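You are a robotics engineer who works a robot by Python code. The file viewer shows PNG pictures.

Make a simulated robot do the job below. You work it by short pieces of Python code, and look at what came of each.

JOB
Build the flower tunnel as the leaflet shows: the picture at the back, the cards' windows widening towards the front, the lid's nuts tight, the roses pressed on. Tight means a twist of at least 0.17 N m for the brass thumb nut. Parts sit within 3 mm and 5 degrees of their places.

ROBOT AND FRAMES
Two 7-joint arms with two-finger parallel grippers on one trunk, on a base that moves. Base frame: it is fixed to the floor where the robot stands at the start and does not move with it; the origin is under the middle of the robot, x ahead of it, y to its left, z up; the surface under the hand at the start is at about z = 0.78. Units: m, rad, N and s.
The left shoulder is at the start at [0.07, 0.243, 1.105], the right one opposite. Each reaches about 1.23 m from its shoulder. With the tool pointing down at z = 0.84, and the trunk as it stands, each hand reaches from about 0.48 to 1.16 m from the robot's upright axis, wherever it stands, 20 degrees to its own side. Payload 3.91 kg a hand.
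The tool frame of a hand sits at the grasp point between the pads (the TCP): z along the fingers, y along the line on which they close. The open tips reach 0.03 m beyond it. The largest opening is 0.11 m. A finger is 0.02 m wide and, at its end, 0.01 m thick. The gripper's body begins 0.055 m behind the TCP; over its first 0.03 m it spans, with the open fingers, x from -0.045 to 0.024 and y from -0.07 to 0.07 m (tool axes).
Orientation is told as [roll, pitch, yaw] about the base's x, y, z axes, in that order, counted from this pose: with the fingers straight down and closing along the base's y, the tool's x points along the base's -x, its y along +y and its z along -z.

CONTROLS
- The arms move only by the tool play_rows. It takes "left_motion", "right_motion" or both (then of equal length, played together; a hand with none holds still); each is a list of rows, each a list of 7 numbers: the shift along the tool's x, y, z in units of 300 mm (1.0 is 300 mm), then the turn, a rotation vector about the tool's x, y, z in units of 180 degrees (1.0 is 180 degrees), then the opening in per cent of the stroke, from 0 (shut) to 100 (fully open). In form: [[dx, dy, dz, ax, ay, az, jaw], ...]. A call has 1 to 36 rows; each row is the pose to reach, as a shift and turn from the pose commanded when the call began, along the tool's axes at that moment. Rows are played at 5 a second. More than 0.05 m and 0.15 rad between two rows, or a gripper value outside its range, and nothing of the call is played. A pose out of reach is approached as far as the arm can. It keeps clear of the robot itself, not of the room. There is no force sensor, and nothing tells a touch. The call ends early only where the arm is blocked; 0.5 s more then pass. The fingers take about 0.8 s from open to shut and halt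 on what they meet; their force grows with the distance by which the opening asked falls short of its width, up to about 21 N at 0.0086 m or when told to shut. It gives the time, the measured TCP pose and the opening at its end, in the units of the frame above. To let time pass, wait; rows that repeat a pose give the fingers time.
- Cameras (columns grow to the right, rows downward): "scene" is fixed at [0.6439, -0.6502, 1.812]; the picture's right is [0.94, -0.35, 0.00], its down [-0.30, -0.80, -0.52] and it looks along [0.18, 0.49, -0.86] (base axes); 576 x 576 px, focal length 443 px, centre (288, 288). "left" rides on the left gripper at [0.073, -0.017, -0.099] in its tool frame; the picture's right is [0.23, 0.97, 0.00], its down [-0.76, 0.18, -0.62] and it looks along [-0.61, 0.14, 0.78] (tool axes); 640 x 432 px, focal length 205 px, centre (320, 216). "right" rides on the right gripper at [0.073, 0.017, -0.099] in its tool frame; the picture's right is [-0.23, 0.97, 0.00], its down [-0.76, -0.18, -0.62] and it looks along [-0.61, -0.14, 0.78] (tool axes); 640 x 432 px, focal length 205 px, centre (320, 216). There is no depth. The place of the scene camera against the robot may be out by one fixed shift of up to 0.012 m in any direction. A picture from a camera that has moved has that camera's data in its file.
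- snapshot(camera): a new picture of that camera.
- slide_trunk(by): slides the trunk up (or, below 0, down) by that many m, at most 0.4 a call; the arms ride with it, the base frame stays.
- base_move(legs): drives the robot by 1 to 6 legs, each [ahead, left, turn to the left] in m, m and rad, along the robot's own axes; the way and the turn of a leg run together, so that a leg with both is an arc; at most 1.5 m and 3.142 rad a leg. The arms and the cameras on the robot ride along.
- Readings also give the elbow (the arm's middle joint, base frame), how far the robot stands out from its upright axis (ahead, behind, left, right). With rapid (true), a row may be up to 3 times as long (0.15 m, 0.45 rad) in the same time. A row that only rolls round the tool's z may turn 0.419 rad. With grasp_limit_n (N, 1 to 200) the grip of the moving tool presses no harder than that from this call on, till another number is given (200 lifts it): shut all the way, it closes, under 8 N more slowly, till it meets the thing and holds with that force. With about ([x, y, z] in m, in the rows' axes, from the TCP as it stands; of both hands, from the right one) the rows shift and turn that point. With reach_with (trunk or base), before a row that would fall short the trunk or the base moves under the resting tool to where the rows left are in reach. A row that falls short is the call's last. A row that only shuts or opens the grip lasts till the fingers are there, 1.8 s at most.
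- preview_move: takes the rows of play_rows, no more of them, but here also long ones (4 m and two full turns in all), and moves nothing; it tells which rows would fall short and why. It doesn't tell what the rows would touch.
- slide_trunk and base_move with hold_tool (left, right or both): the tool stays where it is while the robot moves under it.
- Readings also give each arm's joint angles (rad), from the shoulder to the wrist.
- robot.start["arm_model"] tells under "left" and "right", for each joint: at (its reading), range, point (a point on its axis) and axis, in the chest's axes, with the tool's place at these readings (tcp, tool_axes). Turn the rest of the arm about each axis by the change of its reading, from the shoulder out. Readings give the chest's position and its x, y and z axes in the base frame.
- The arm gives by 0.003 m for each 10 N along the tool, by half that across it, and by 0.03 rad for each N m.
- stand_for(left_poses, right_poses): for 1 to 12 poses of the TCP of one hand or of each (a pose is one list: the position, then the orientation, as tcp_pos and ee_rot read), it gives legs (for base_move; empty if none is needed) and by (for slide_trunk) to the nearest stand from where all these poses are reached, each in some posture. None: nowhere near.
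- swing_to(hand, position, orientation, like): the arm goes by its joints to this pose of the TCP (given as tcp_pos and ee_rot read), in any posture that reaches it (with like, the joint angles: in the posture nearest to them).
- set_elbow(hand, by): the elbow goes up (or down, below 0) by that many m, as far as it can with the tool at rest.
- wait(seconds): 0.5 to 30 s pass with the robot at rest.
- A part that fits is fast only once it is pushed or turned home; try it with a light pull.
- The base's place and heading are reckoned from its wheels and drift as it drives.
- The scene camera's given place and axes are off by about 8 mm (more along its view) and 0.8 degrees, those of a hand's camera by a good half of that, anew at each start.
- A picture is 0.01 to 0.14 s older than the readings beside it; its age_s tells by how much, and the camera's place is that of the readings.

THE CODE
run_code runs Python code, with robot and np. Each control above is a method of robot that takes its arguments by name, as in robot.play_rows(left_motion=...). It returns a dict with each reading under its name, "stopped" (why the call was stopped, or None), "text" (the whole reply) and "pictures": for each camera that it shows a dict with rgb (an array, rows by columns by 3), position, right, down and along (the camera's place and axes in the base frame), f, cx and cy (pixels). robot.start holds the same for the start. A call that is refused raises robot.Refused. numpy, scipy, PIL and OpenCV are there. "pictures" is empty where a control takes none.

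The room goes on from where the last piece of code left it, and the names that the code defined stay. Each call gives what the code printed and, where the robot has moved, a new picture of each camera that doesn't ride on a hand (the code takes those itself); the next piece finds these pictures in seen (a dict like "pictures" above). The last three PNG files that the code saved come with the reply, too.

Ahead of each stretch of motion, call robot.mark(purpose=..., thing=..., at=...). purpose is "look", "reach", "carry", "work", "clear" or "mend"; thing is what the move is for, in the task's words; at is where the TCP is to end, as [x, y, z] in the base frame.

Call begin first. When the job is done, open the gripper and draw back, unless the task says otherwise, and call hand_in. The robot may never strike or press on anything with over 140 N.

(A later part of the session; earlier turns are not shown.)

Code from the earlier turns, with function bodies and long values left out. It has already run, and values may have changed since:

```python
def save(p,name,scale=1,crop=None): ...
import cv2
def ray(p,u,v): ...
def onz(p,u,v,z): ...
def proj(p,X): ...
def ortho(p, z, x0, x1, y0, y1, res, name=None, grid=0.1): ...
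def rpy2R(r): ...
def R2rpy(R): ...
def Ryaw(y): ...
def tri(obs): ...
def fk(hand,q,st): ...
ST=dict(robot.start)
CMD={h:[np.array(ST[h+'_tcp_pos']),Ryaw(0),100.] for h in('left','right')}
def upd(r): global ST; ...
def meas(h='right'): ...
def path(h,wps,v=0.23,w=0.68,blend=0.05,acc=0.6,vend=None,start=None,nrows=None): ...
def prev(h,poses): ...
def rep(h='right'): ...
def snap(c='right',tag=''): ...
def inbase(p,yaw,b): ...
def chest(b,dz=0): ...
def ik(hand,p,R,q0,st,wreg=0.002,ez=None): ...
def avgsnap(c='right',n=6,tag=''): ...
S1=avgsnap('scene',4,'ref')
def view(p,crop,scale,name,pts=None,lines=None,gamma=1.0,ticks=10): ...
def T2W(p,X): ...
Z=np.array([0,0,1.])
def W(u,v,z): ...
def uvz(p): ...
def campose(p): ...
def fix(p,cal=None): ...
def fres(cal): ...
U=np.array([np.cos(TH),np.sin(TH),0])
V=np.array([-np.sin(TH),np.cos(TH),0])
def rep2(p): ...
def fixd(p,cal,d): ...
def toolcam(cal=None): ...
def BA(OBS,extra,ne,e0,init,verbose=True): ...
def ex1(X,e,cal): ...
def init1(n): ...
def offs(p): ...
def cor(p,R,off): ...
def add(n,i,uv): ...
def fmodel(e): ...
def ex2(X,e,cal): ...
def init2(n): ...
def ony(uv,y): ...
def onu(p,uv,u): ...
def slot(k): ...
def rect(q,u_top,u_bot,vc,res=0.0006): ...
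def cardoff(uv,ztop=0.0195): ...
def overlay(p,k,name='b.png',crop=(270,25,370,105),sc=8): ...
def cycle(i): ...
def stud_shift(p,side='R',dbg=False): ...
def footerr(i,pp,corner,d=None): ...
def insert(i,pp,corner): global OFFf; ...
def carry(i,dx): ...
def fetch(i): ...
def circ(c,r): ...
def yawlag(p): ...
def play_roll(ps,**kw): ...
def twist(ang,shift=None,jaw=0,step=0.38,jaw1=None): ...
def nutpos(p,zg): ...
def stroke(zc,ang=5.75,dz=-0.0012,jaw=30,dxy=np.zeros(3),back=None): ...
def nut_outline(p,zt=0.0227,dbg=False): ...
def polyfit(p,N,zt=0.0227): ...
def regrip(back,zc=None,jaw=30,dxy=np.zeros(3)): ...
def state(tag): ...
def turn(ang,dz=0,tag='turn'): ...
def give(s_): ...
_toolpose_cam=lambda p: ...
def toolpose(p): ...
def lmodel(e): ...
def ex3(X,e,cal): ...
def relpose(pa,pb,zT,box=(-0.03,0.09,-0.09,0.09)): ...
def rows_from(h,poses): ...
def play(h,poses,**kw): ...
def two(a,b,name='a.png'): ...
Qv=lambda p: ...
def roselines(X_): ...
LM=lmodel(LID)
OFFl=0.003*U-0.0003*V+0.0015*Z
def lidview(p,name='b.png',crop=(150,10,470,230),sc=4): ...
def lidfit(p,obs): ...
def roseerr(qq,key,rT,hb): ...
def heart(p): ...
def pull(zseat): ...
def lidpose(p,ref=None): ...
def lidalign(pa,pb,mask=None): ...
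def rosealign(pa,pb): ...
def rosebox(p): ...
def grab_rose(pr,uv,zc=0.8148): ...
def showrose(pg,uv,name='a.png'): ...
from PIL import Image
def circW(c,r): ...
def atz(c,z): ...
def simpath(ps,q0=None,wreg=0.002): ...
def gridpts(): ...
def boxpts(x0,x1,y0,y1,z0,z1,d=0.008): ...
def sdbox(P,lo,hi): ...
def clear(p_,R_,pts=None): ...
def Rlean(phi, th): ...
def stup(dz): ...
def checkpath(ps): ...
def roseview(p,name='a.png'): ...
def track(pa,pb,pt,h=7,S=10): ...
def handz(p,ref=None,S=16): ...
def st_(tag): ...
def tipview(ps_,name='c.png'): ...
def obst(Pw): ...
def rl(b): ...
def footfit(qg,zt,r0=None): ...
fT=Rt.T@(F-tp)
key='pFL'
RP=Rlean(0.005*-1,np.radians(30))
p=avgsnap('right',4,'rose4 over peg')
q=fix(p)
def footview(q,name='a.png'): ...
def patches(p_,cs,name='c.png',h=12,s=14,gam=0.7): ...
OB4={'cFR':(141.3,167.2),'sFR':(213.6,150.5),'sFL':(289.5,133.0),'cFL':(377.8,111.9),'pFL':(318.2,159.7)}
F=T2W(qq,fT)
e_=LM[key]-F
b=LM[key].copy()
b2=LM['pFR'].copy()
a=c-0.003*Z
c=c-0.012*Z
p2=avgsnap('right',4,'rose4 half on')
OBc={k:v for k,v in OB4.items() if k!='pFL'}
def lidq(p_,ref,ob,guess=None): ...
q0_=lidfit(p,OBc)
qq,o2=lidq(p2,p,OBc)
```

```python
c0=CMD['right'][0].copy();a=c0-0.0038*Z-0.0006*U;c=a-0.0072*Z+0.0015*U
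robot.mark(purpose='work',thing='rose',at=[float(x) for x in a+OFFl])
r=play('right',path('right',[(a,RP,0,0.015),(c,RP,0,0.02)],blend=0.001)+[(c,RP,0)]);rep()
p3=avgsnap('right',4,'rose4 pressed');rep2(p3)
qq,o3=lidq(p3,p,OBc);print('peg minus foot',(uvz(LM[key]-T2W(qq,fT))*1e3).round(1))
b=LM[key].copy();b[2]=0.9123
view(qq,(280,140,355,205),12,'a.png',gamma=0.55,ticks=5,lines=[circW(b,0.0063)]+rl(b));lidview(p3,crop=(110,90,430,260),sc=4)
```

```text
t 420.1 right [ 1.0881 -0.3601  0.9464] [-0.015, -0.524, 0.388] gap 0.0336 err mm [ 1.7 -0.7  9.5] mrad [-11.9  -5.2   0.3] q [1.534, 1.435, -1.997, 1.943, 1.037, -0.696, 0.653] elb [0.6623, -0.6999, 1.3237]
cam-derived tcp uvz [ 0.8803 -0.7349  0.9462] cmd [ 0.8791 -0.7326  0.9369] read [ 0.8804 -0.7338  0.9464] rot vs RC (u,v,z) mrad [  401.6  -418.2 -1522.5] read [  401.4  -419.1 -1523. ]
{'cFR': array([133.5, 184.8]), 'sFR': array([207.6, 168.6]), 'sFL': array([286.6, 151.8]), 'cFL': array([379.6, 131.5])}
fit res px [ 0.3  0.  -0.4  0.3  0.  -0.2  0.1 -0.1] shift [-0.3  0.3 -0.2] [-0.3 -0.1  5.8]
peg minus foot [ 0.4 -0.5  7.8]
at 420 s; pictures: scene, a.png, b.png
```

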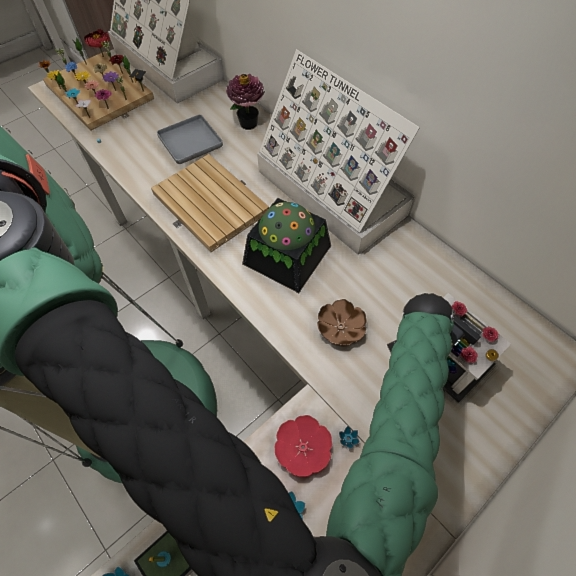

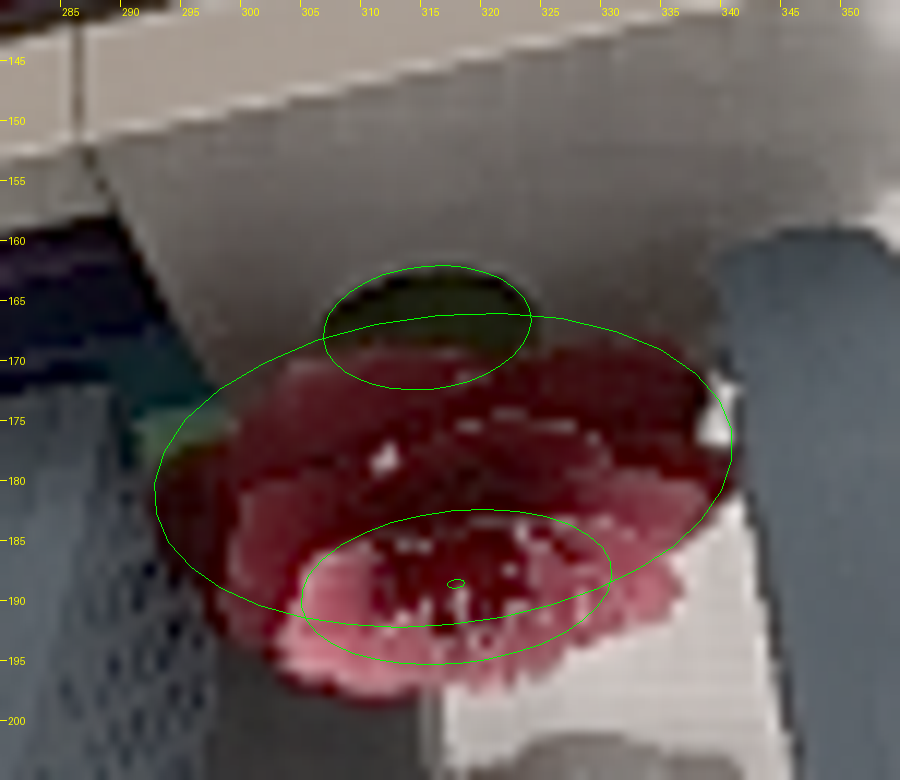

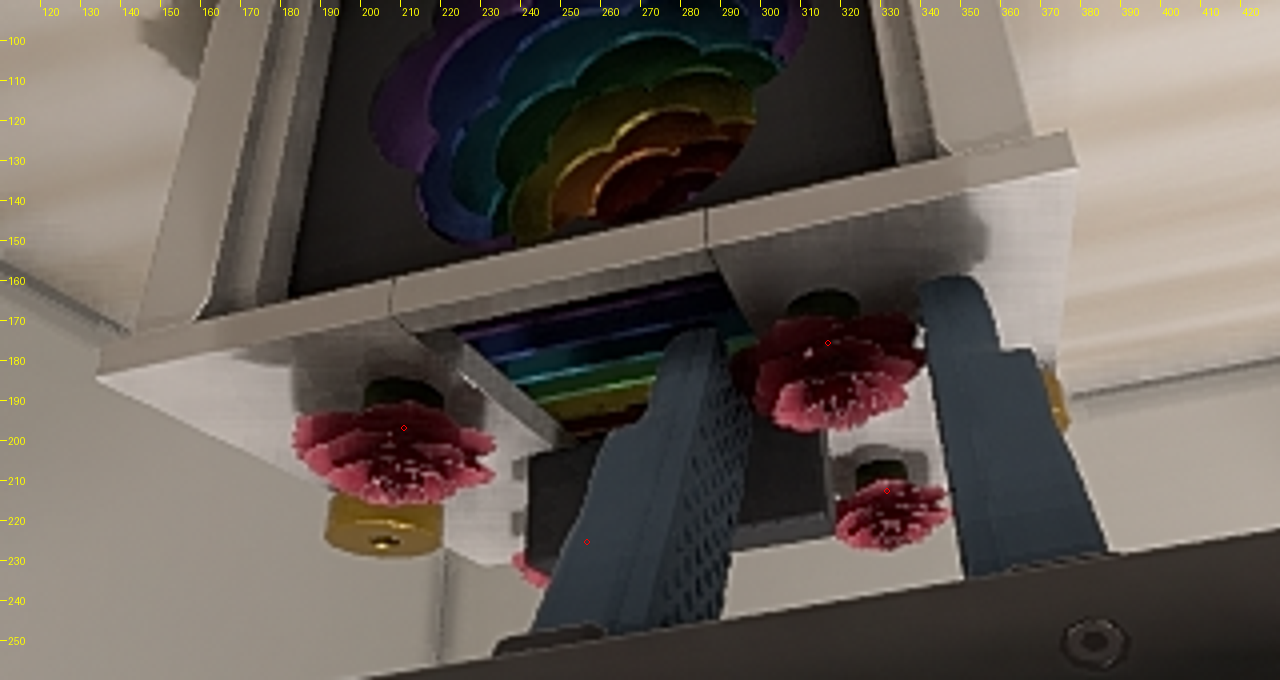

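```python
cP=CMD['right'][0].copy();cF=atz(cP-0.0015*U,0.9444)
robot.mark(purpose='work',thing='rose',at=[float(x) for x in cF+OFFl])
r=play('right',[(0.5*(cP+cF),RP,0),(cF,RP,0),(atz(cF,0.9457)-0.0003*U,RP,0)]);rep()
p4=avgsnap('right',4,'rose4 light pull');rep2(p4)
qq,o4=lidq(p4,p,OBc);print('peg minus foot',(uvz(LM[key]-T2W(qq,fT))*1e3).round(1))
view(qq,(280,140,355,205),12,'a.png',gamma=0.55,ticks=5,lines=[circW(b,0.0063)]+rl(b))
```

```text
t 421.1 right [ 1.089  -0.3596  0.948 ] [-0.005, -0.517, 0.385] gap 0.0335 err mm [4.3 0.5 2.3] mrad [-6.5  4.5  2.3] q [1.538, 1.44, -1.99, 1.948, 1.051, -0.705, 0.642] elb [0.6613, -0.6999, 1.3241]
cam-derived tcp uvz [ 0.8817 -0.7342  0.9481] cmd [ 0.8773 -0.7326  0.9457] read [ 0.8814 -0.7337  0.948 ] rot vs RC (u,v,z) mrad [  401.6  -407.7 -1524.5] read [  402.9  -406.6 -1524.4]
{'cFR': array([132.9, 182.9]), 'sFR': array([206.6, 166.4]), 'sFL': array([285.7, 149.1]), 'cFL': array([377.8, 128.4])}
fit res px [ 0.2  0.1 -0.2  0.2 -0.1 -0.2  0.1 -0.2] shift [-1.2 -0.1  0. ] [-0.5 -0.2  6.1]
peg minus foot [ 0.2 -1.1  5.8]
at 421 s; pictures: scene, a.png
```

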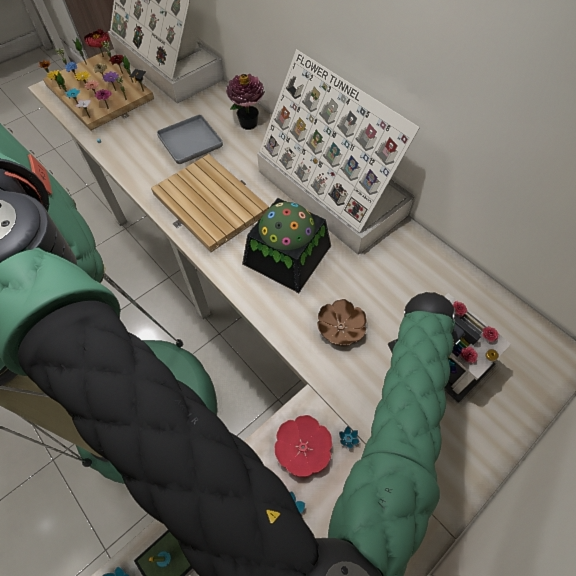

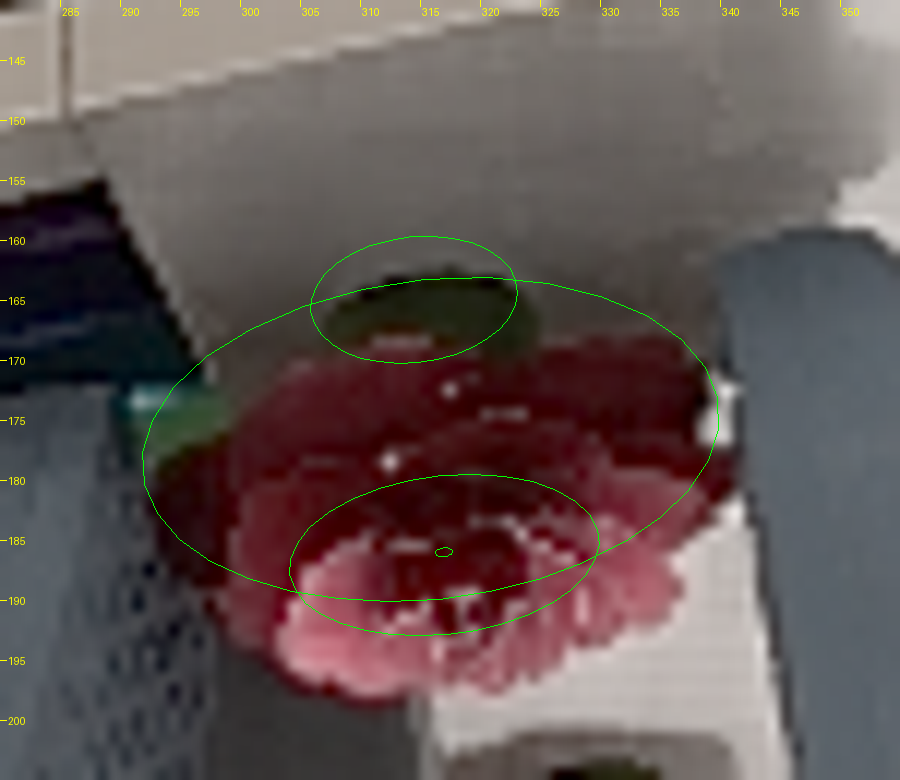

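```python
cF=atz(CMD['right'][0],0.9437)-0.0007*V+0.0002*U;cP=cF-0.008*Z+0.0018*U
robot.mark(purpose='mend',thing='rose',at=[float(x) for x in cF+OFFl])
def st4(tag):
    p_=avgsnap('right',4,tag);qq,o=lidq(p_,p,OBc);print(tag,'cmd',uvz(CMD['right'][0]).round(4),'read',uvz(meas()[0]).round(4),ST['right_ee_rot'],ST['right_finger_gap'],'peg minus foot',(uvz(LM[key]-T2W(qq,fT))*1e3).round(2));return p_,qq
r=play('right',[(cF,RP,0),(cF+(cP-cF)/3,RP,0),(cF+2*(cP-cF)/3,RP,0),(cP,RP,0),(cP,RP,0)]);p5,q5_=st4('pressed again')
robot.mark(purpose='work',thing='rose',at=[float(x) for x in cF+OFFl])
r=play('right',[(cF+0.6*(cP-cF),RP,0),(cF+0.25*(cP-cF),RP,0),(cF,RP,0),(cF+0.001*Z-0.0002*U,RP,0)]);p6,q6_=st4('light pull')
view(q5_,(280,140,355,205),12,'a.png',gamma=0.55,ticks=5,lines=[circW(b,0.0063)]+rl(b))
view(q6_,(280,140,355,205),12,'b.png',gamma=0.55,ticks=5,lines=[circW(b,0.0063)]+rl(b))
```

```text
{'cFR': array([133.6, 184.7]), 'sFR': array([207.8, 168.6]), 'sFL': array([286.4, 151.9]), 'cFL': array([379.6, 131.5])}
fit res px [ 0.4  0.1 -0.6  0.3  0.2 -0.3  0.1 -0.1] shift [-1.3  0.2  0.2] [-0.3 -0.1  5.3]
pressed again cmd [ 0.8793 -0.7333  0.9357] read [ 0.8811 -0.7345  0.9462] [-0.014, -0.523, 0.389] 0.0335 peg minus foot [ 0.42 -0.53  7.89]
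{'cFR': array([133.3, 185.2]), 'sFR': array([207.6, 168.8]), 'sFL': array([286.6, 151.8]), 'cFL': array([379.4, 131.1])}
fit res px [ 0.3  0.1 -0.4  0.3  0.1 -0.3 -0.  -0.1] shift [-1.6  0.2 -0.2] [-0.5 -0.2  5.8]
light pull cmd [ 0.8773 -0.7333  0.9447] read [ 0.8813 -0.7347  0.9463] [-0.007, -0.515, 0.388] 0.0335 peg minus foot [ 0.59 -0.58  7.74]
at 423 s; pictures: scene, a.png, b.png
```

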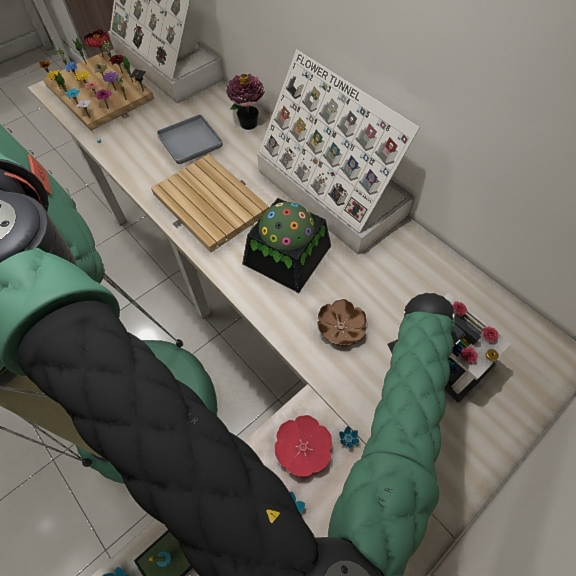

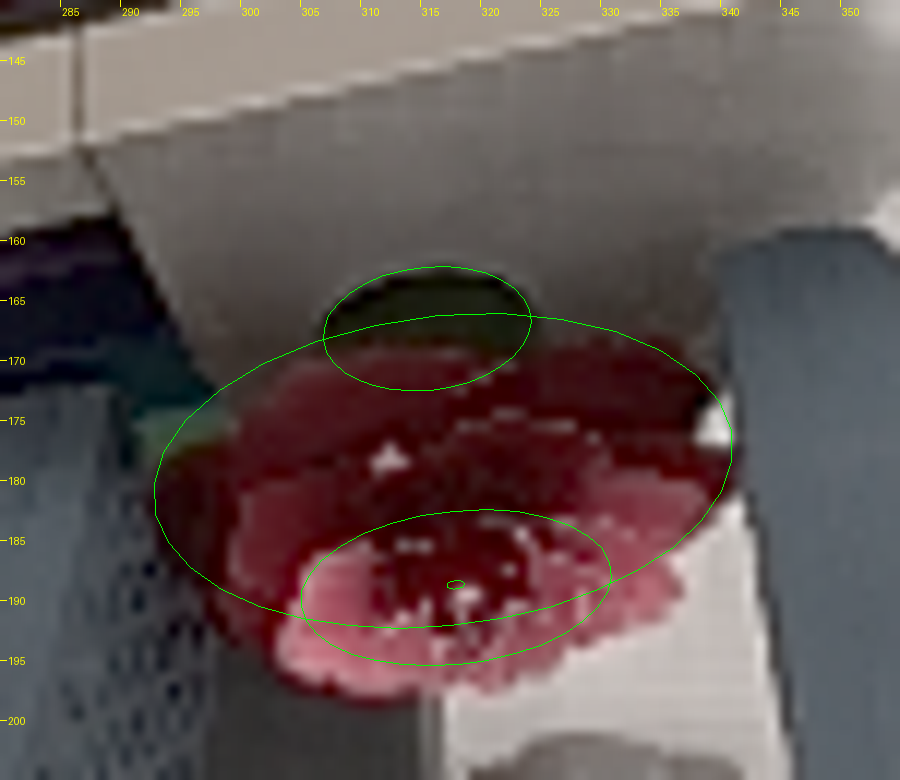

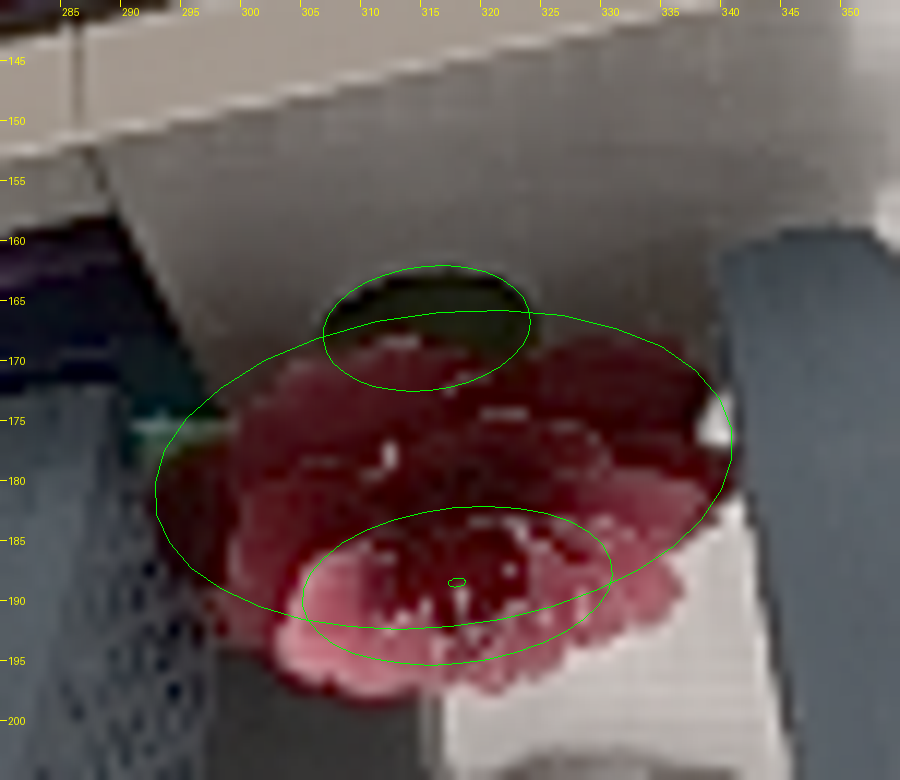

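```python
r=play('right',[(cF+0.0014*Z-0.0003*U,RP,0)]);p7,q7_=st4('light pull 2')
```

```text
{'cFR': array([132.7, 185.2]), 'sFR': array([207.7, 168.9]), 'sFL': array([286.8, 151.8]), 'cFL': array([379.5, 131.3])}
fit res px [ 0.5  0.2 -0.5  0.2  0.  -0.3  0.1 -0.1] shift [-2.4 -0.5 -0.4] [-0.5 -0.2  8.2]
light pull 2 cmd [ 0.8772 -0.7333  0.9451] read [ 0.8827 -0.7338  0.9464] [-0.006, -0.515, 0.387] 0.0335 peg minus foot [ 0.57 -0.53  7.83]
at 424 s; pictures: scene
```

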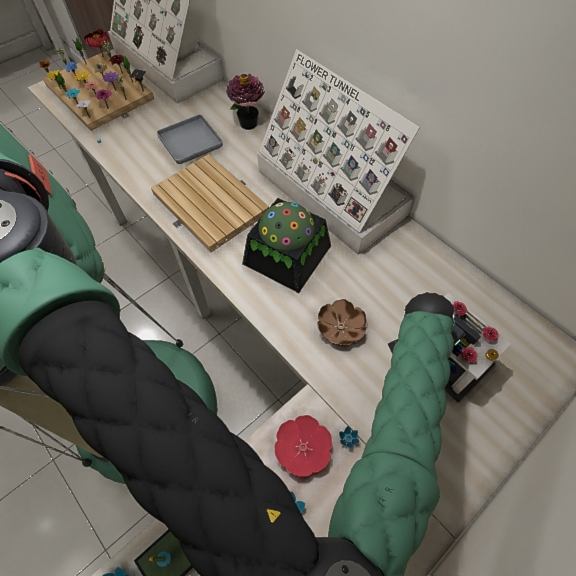

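```python
cR=cF-0.0005*Z
end=W(0.765,-0.765,1.04)
robot.mark(purpose='clear',thing='rose',at=[float(x) for x in end])
r=play('right',[(cR,RP,0),(cR,RP,44)]);rep()
ps=path('right',[(cR-0.05*RP[:,2],RP,50,0.08),(end,RP,100,0.16)],blend=0.02)
print(prev('right',ps))
r=play('right',ps);rep()
pz=avgsnap('right',6,'final');q=fix(pz)
ls=[]
for k in('pBL','pBR','pFL','pFR'):
    b_=LM[k].copy();b_[2]=0.9123;ls+=[circW(b_,0.0063),circW(b_+0.013*Z,0.0175)]
view(q,(200,20,440,230),5,'a.png',gamma=0.75)
view(q,(230,90,410,200),7,'b.png',gamma=0.75,lines=ls)
sc3=avgsnap('scene',6,'scene final')
Image.fromarray(np.clip(sc3['rgb'],0,255).astype(np.uint8)).resize((1152,1152),Image.LANCZOS).save('c.png')
```

```text
t 424.2 right [ 1.091  -0.3582  0.9464] [0.001, -0.521, 0.382] gap 0.0489 err mm [5.8 2.5 3.2] mrad [-0.2  2.7  2.3] q [1.527, 1.44, -1.983, 1.943, 1.061, -0.696, 0.635] elb [0.6622, -0.6985, 1.3254]
every row is in reach
t 426.3 right [ 0.9961 -0.431   1.0428] [-0.002, -0.518, 0.381] gap 0.1101 err mm [4.  0.4 2.8] mrad [-3.7  4.6 -0.2] q [1.665, 1.74, -1.932, 2.143, 1.206, -0.866, 0.405] elb [0.5108, -0.7523, 1.3225]
at 426 s; pictures: scene, a.png, b.png, c.png
```

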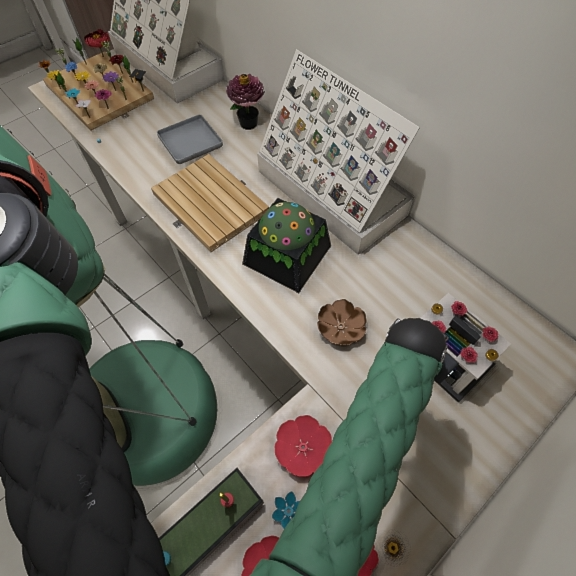

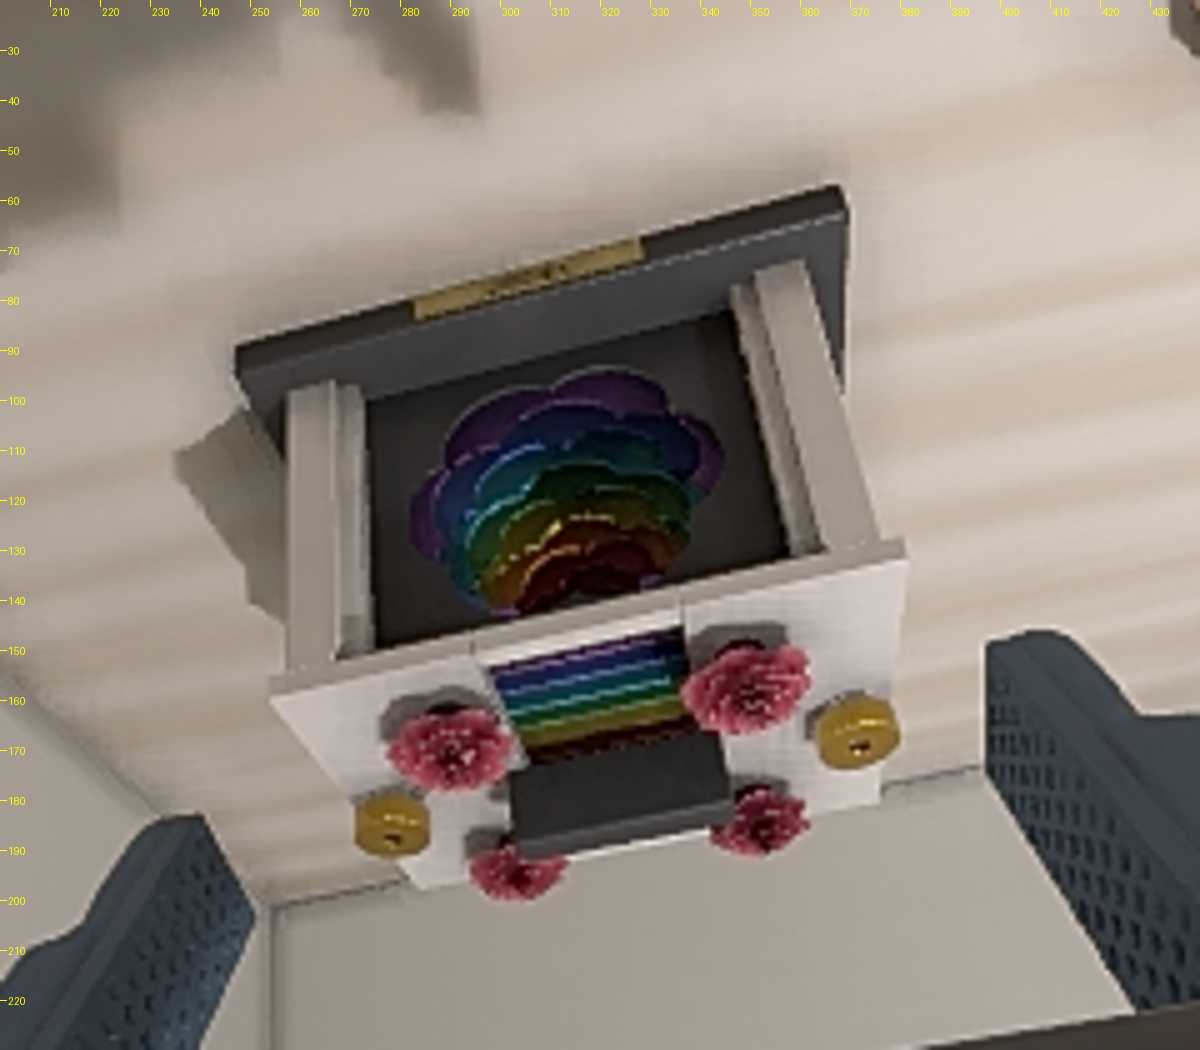

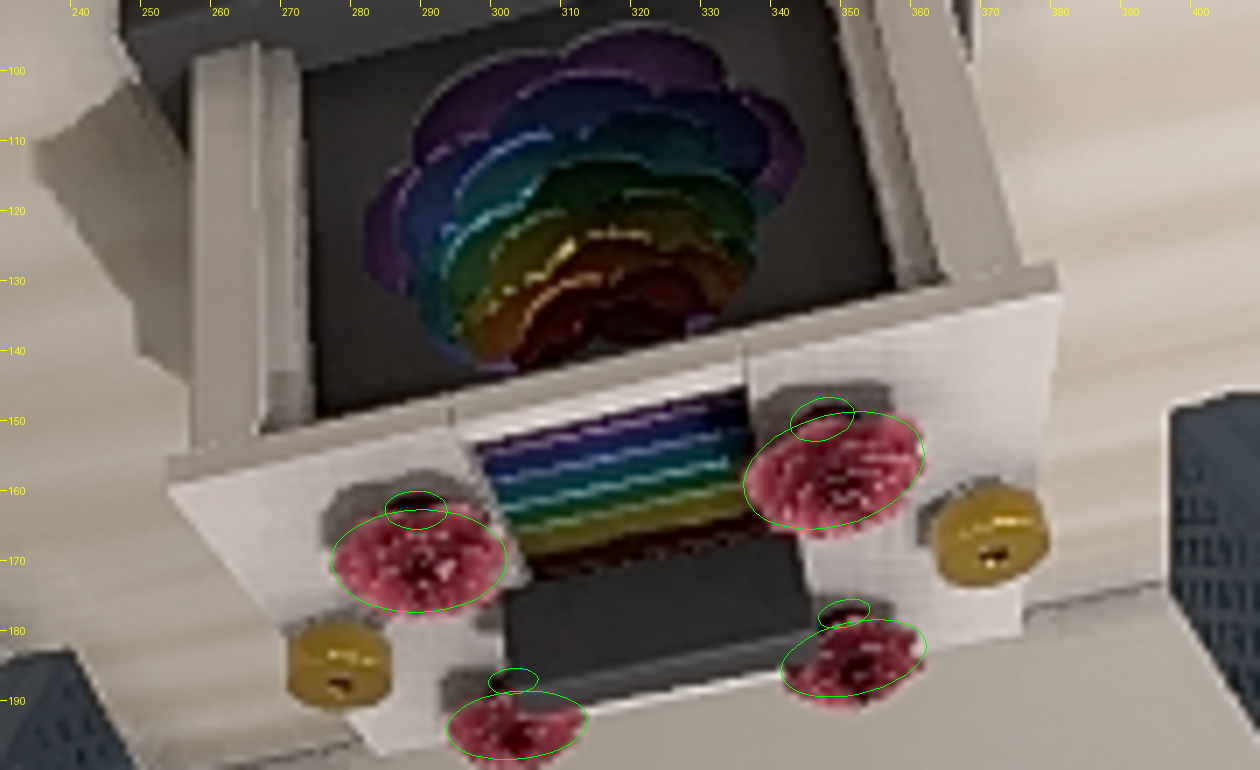

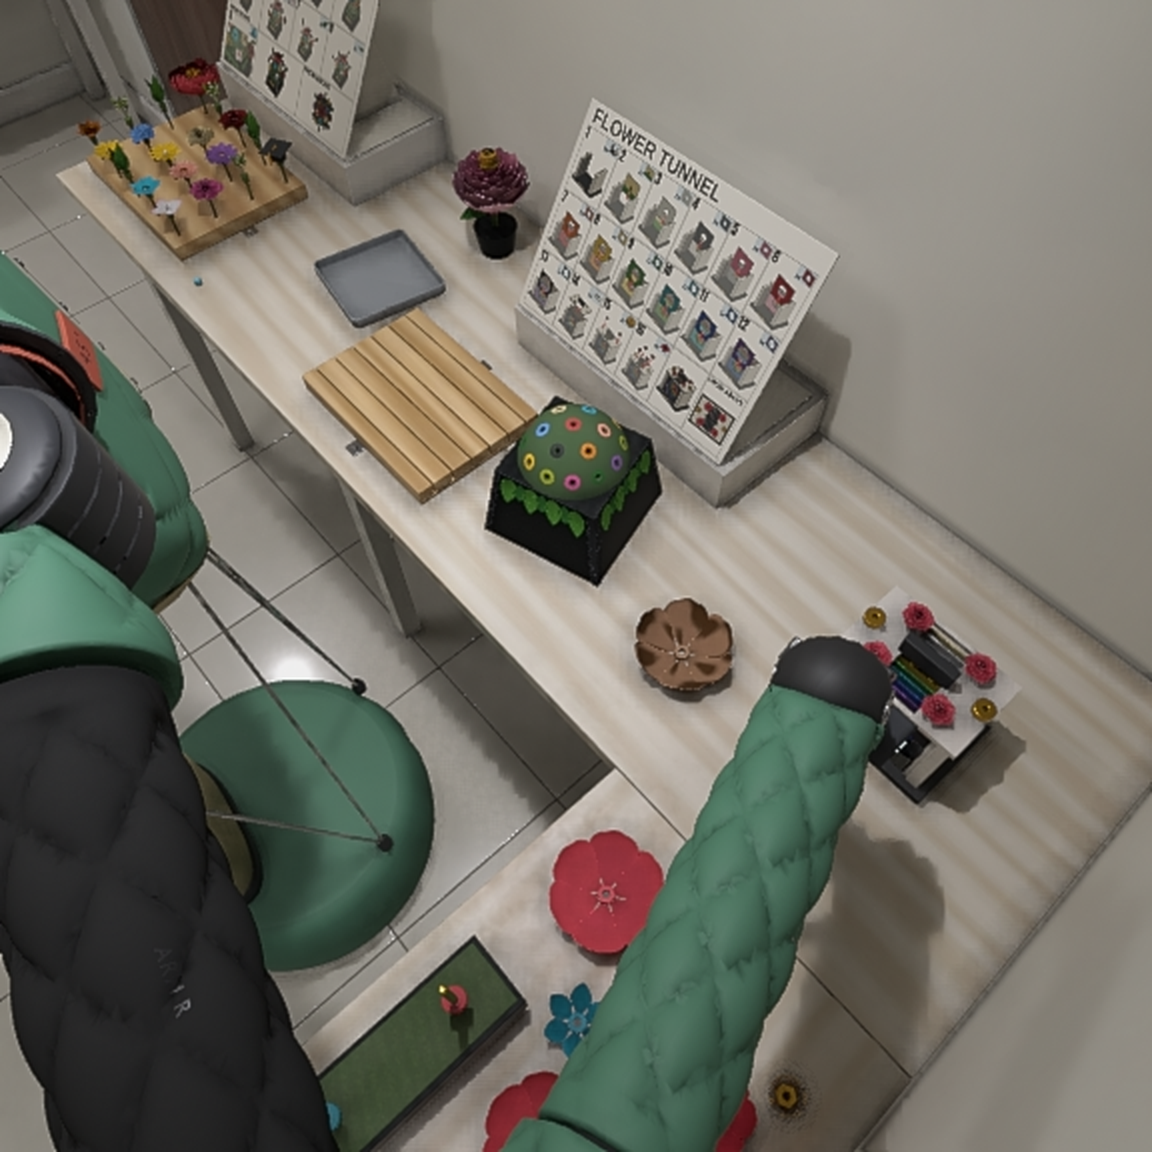

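```python
A=np.asarray(S1['rgb'],np.float32);B=np.asarray(sc3['rgb'],np.float32)
Image.fromarray(np.hstack([cv2.resize(np.clip(x,0,255).astype(np.uint8),(800,800),interpolation=cv2.INTER_CUBIC) for x in (A,B)])).save('a.png')
view(sc3,(300,155,385,235),12,'b.png',gamma=1.0)
print(ST['right_finger_gap'],ST['left_finger_gap'],ST['time_s'])
```

```text
0.1101 0.1101 426.3
at 426 s; pictures: a.png, b.png
```

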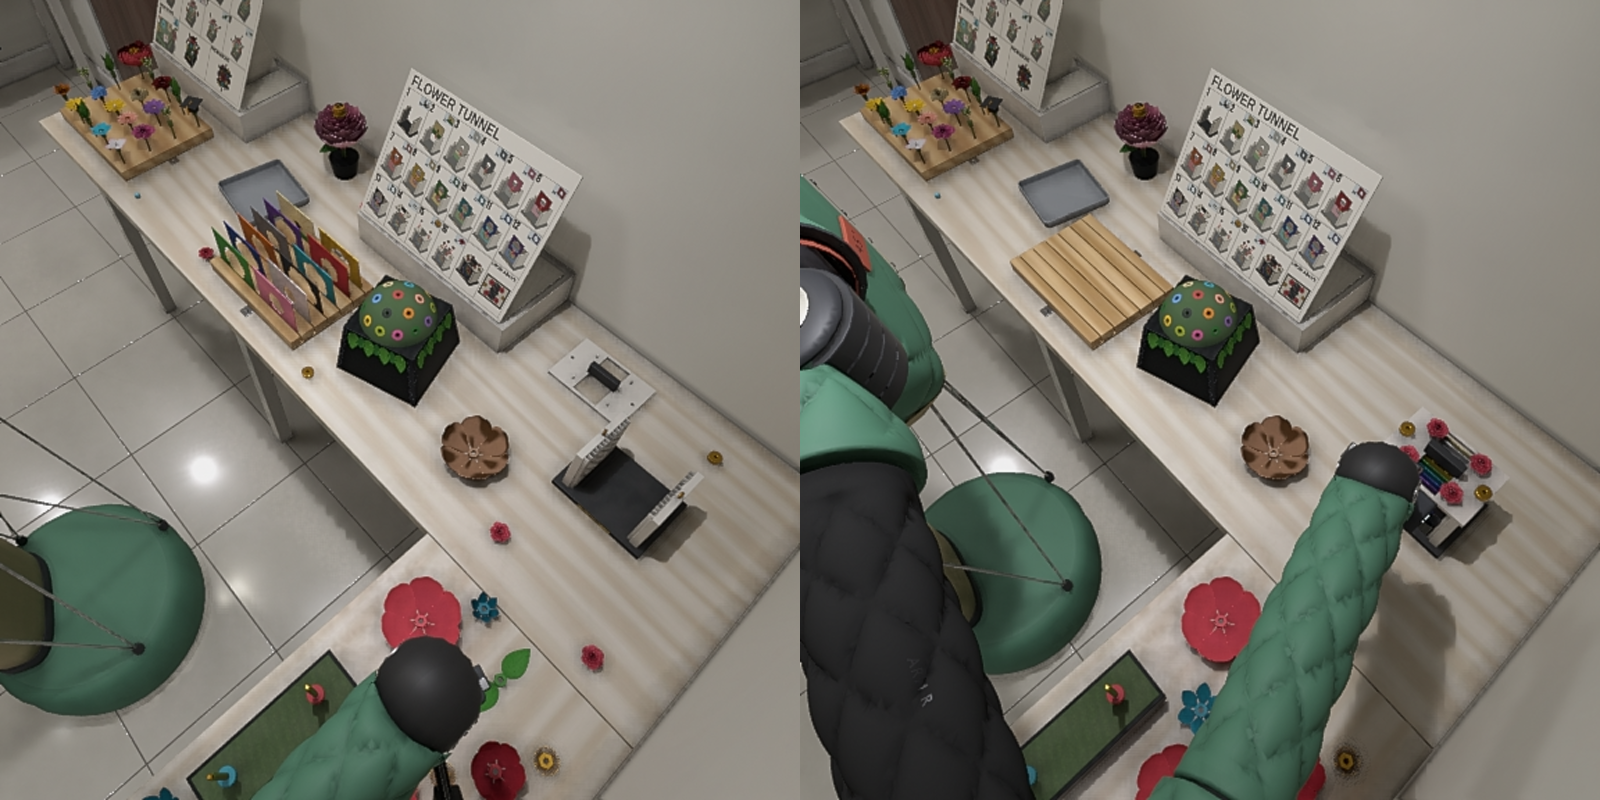

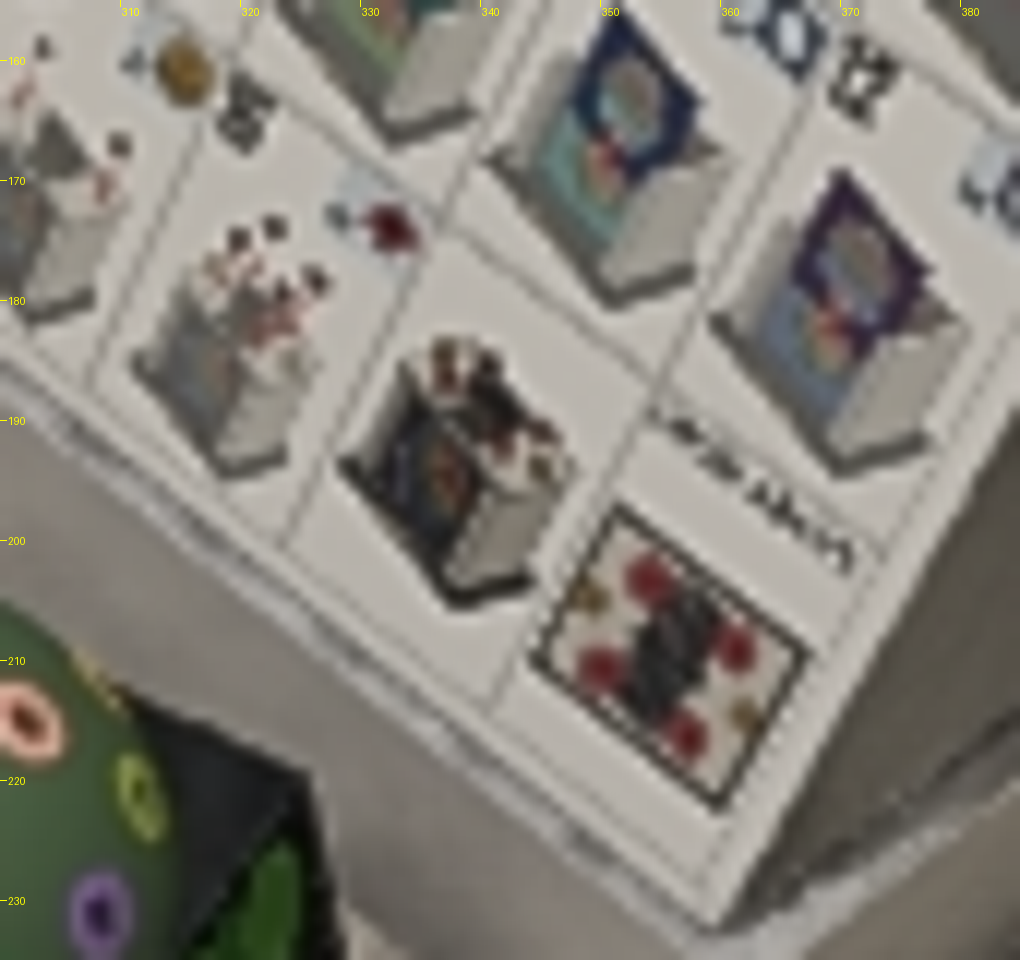

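Request:
hand_in()

```text
Handed in.
```

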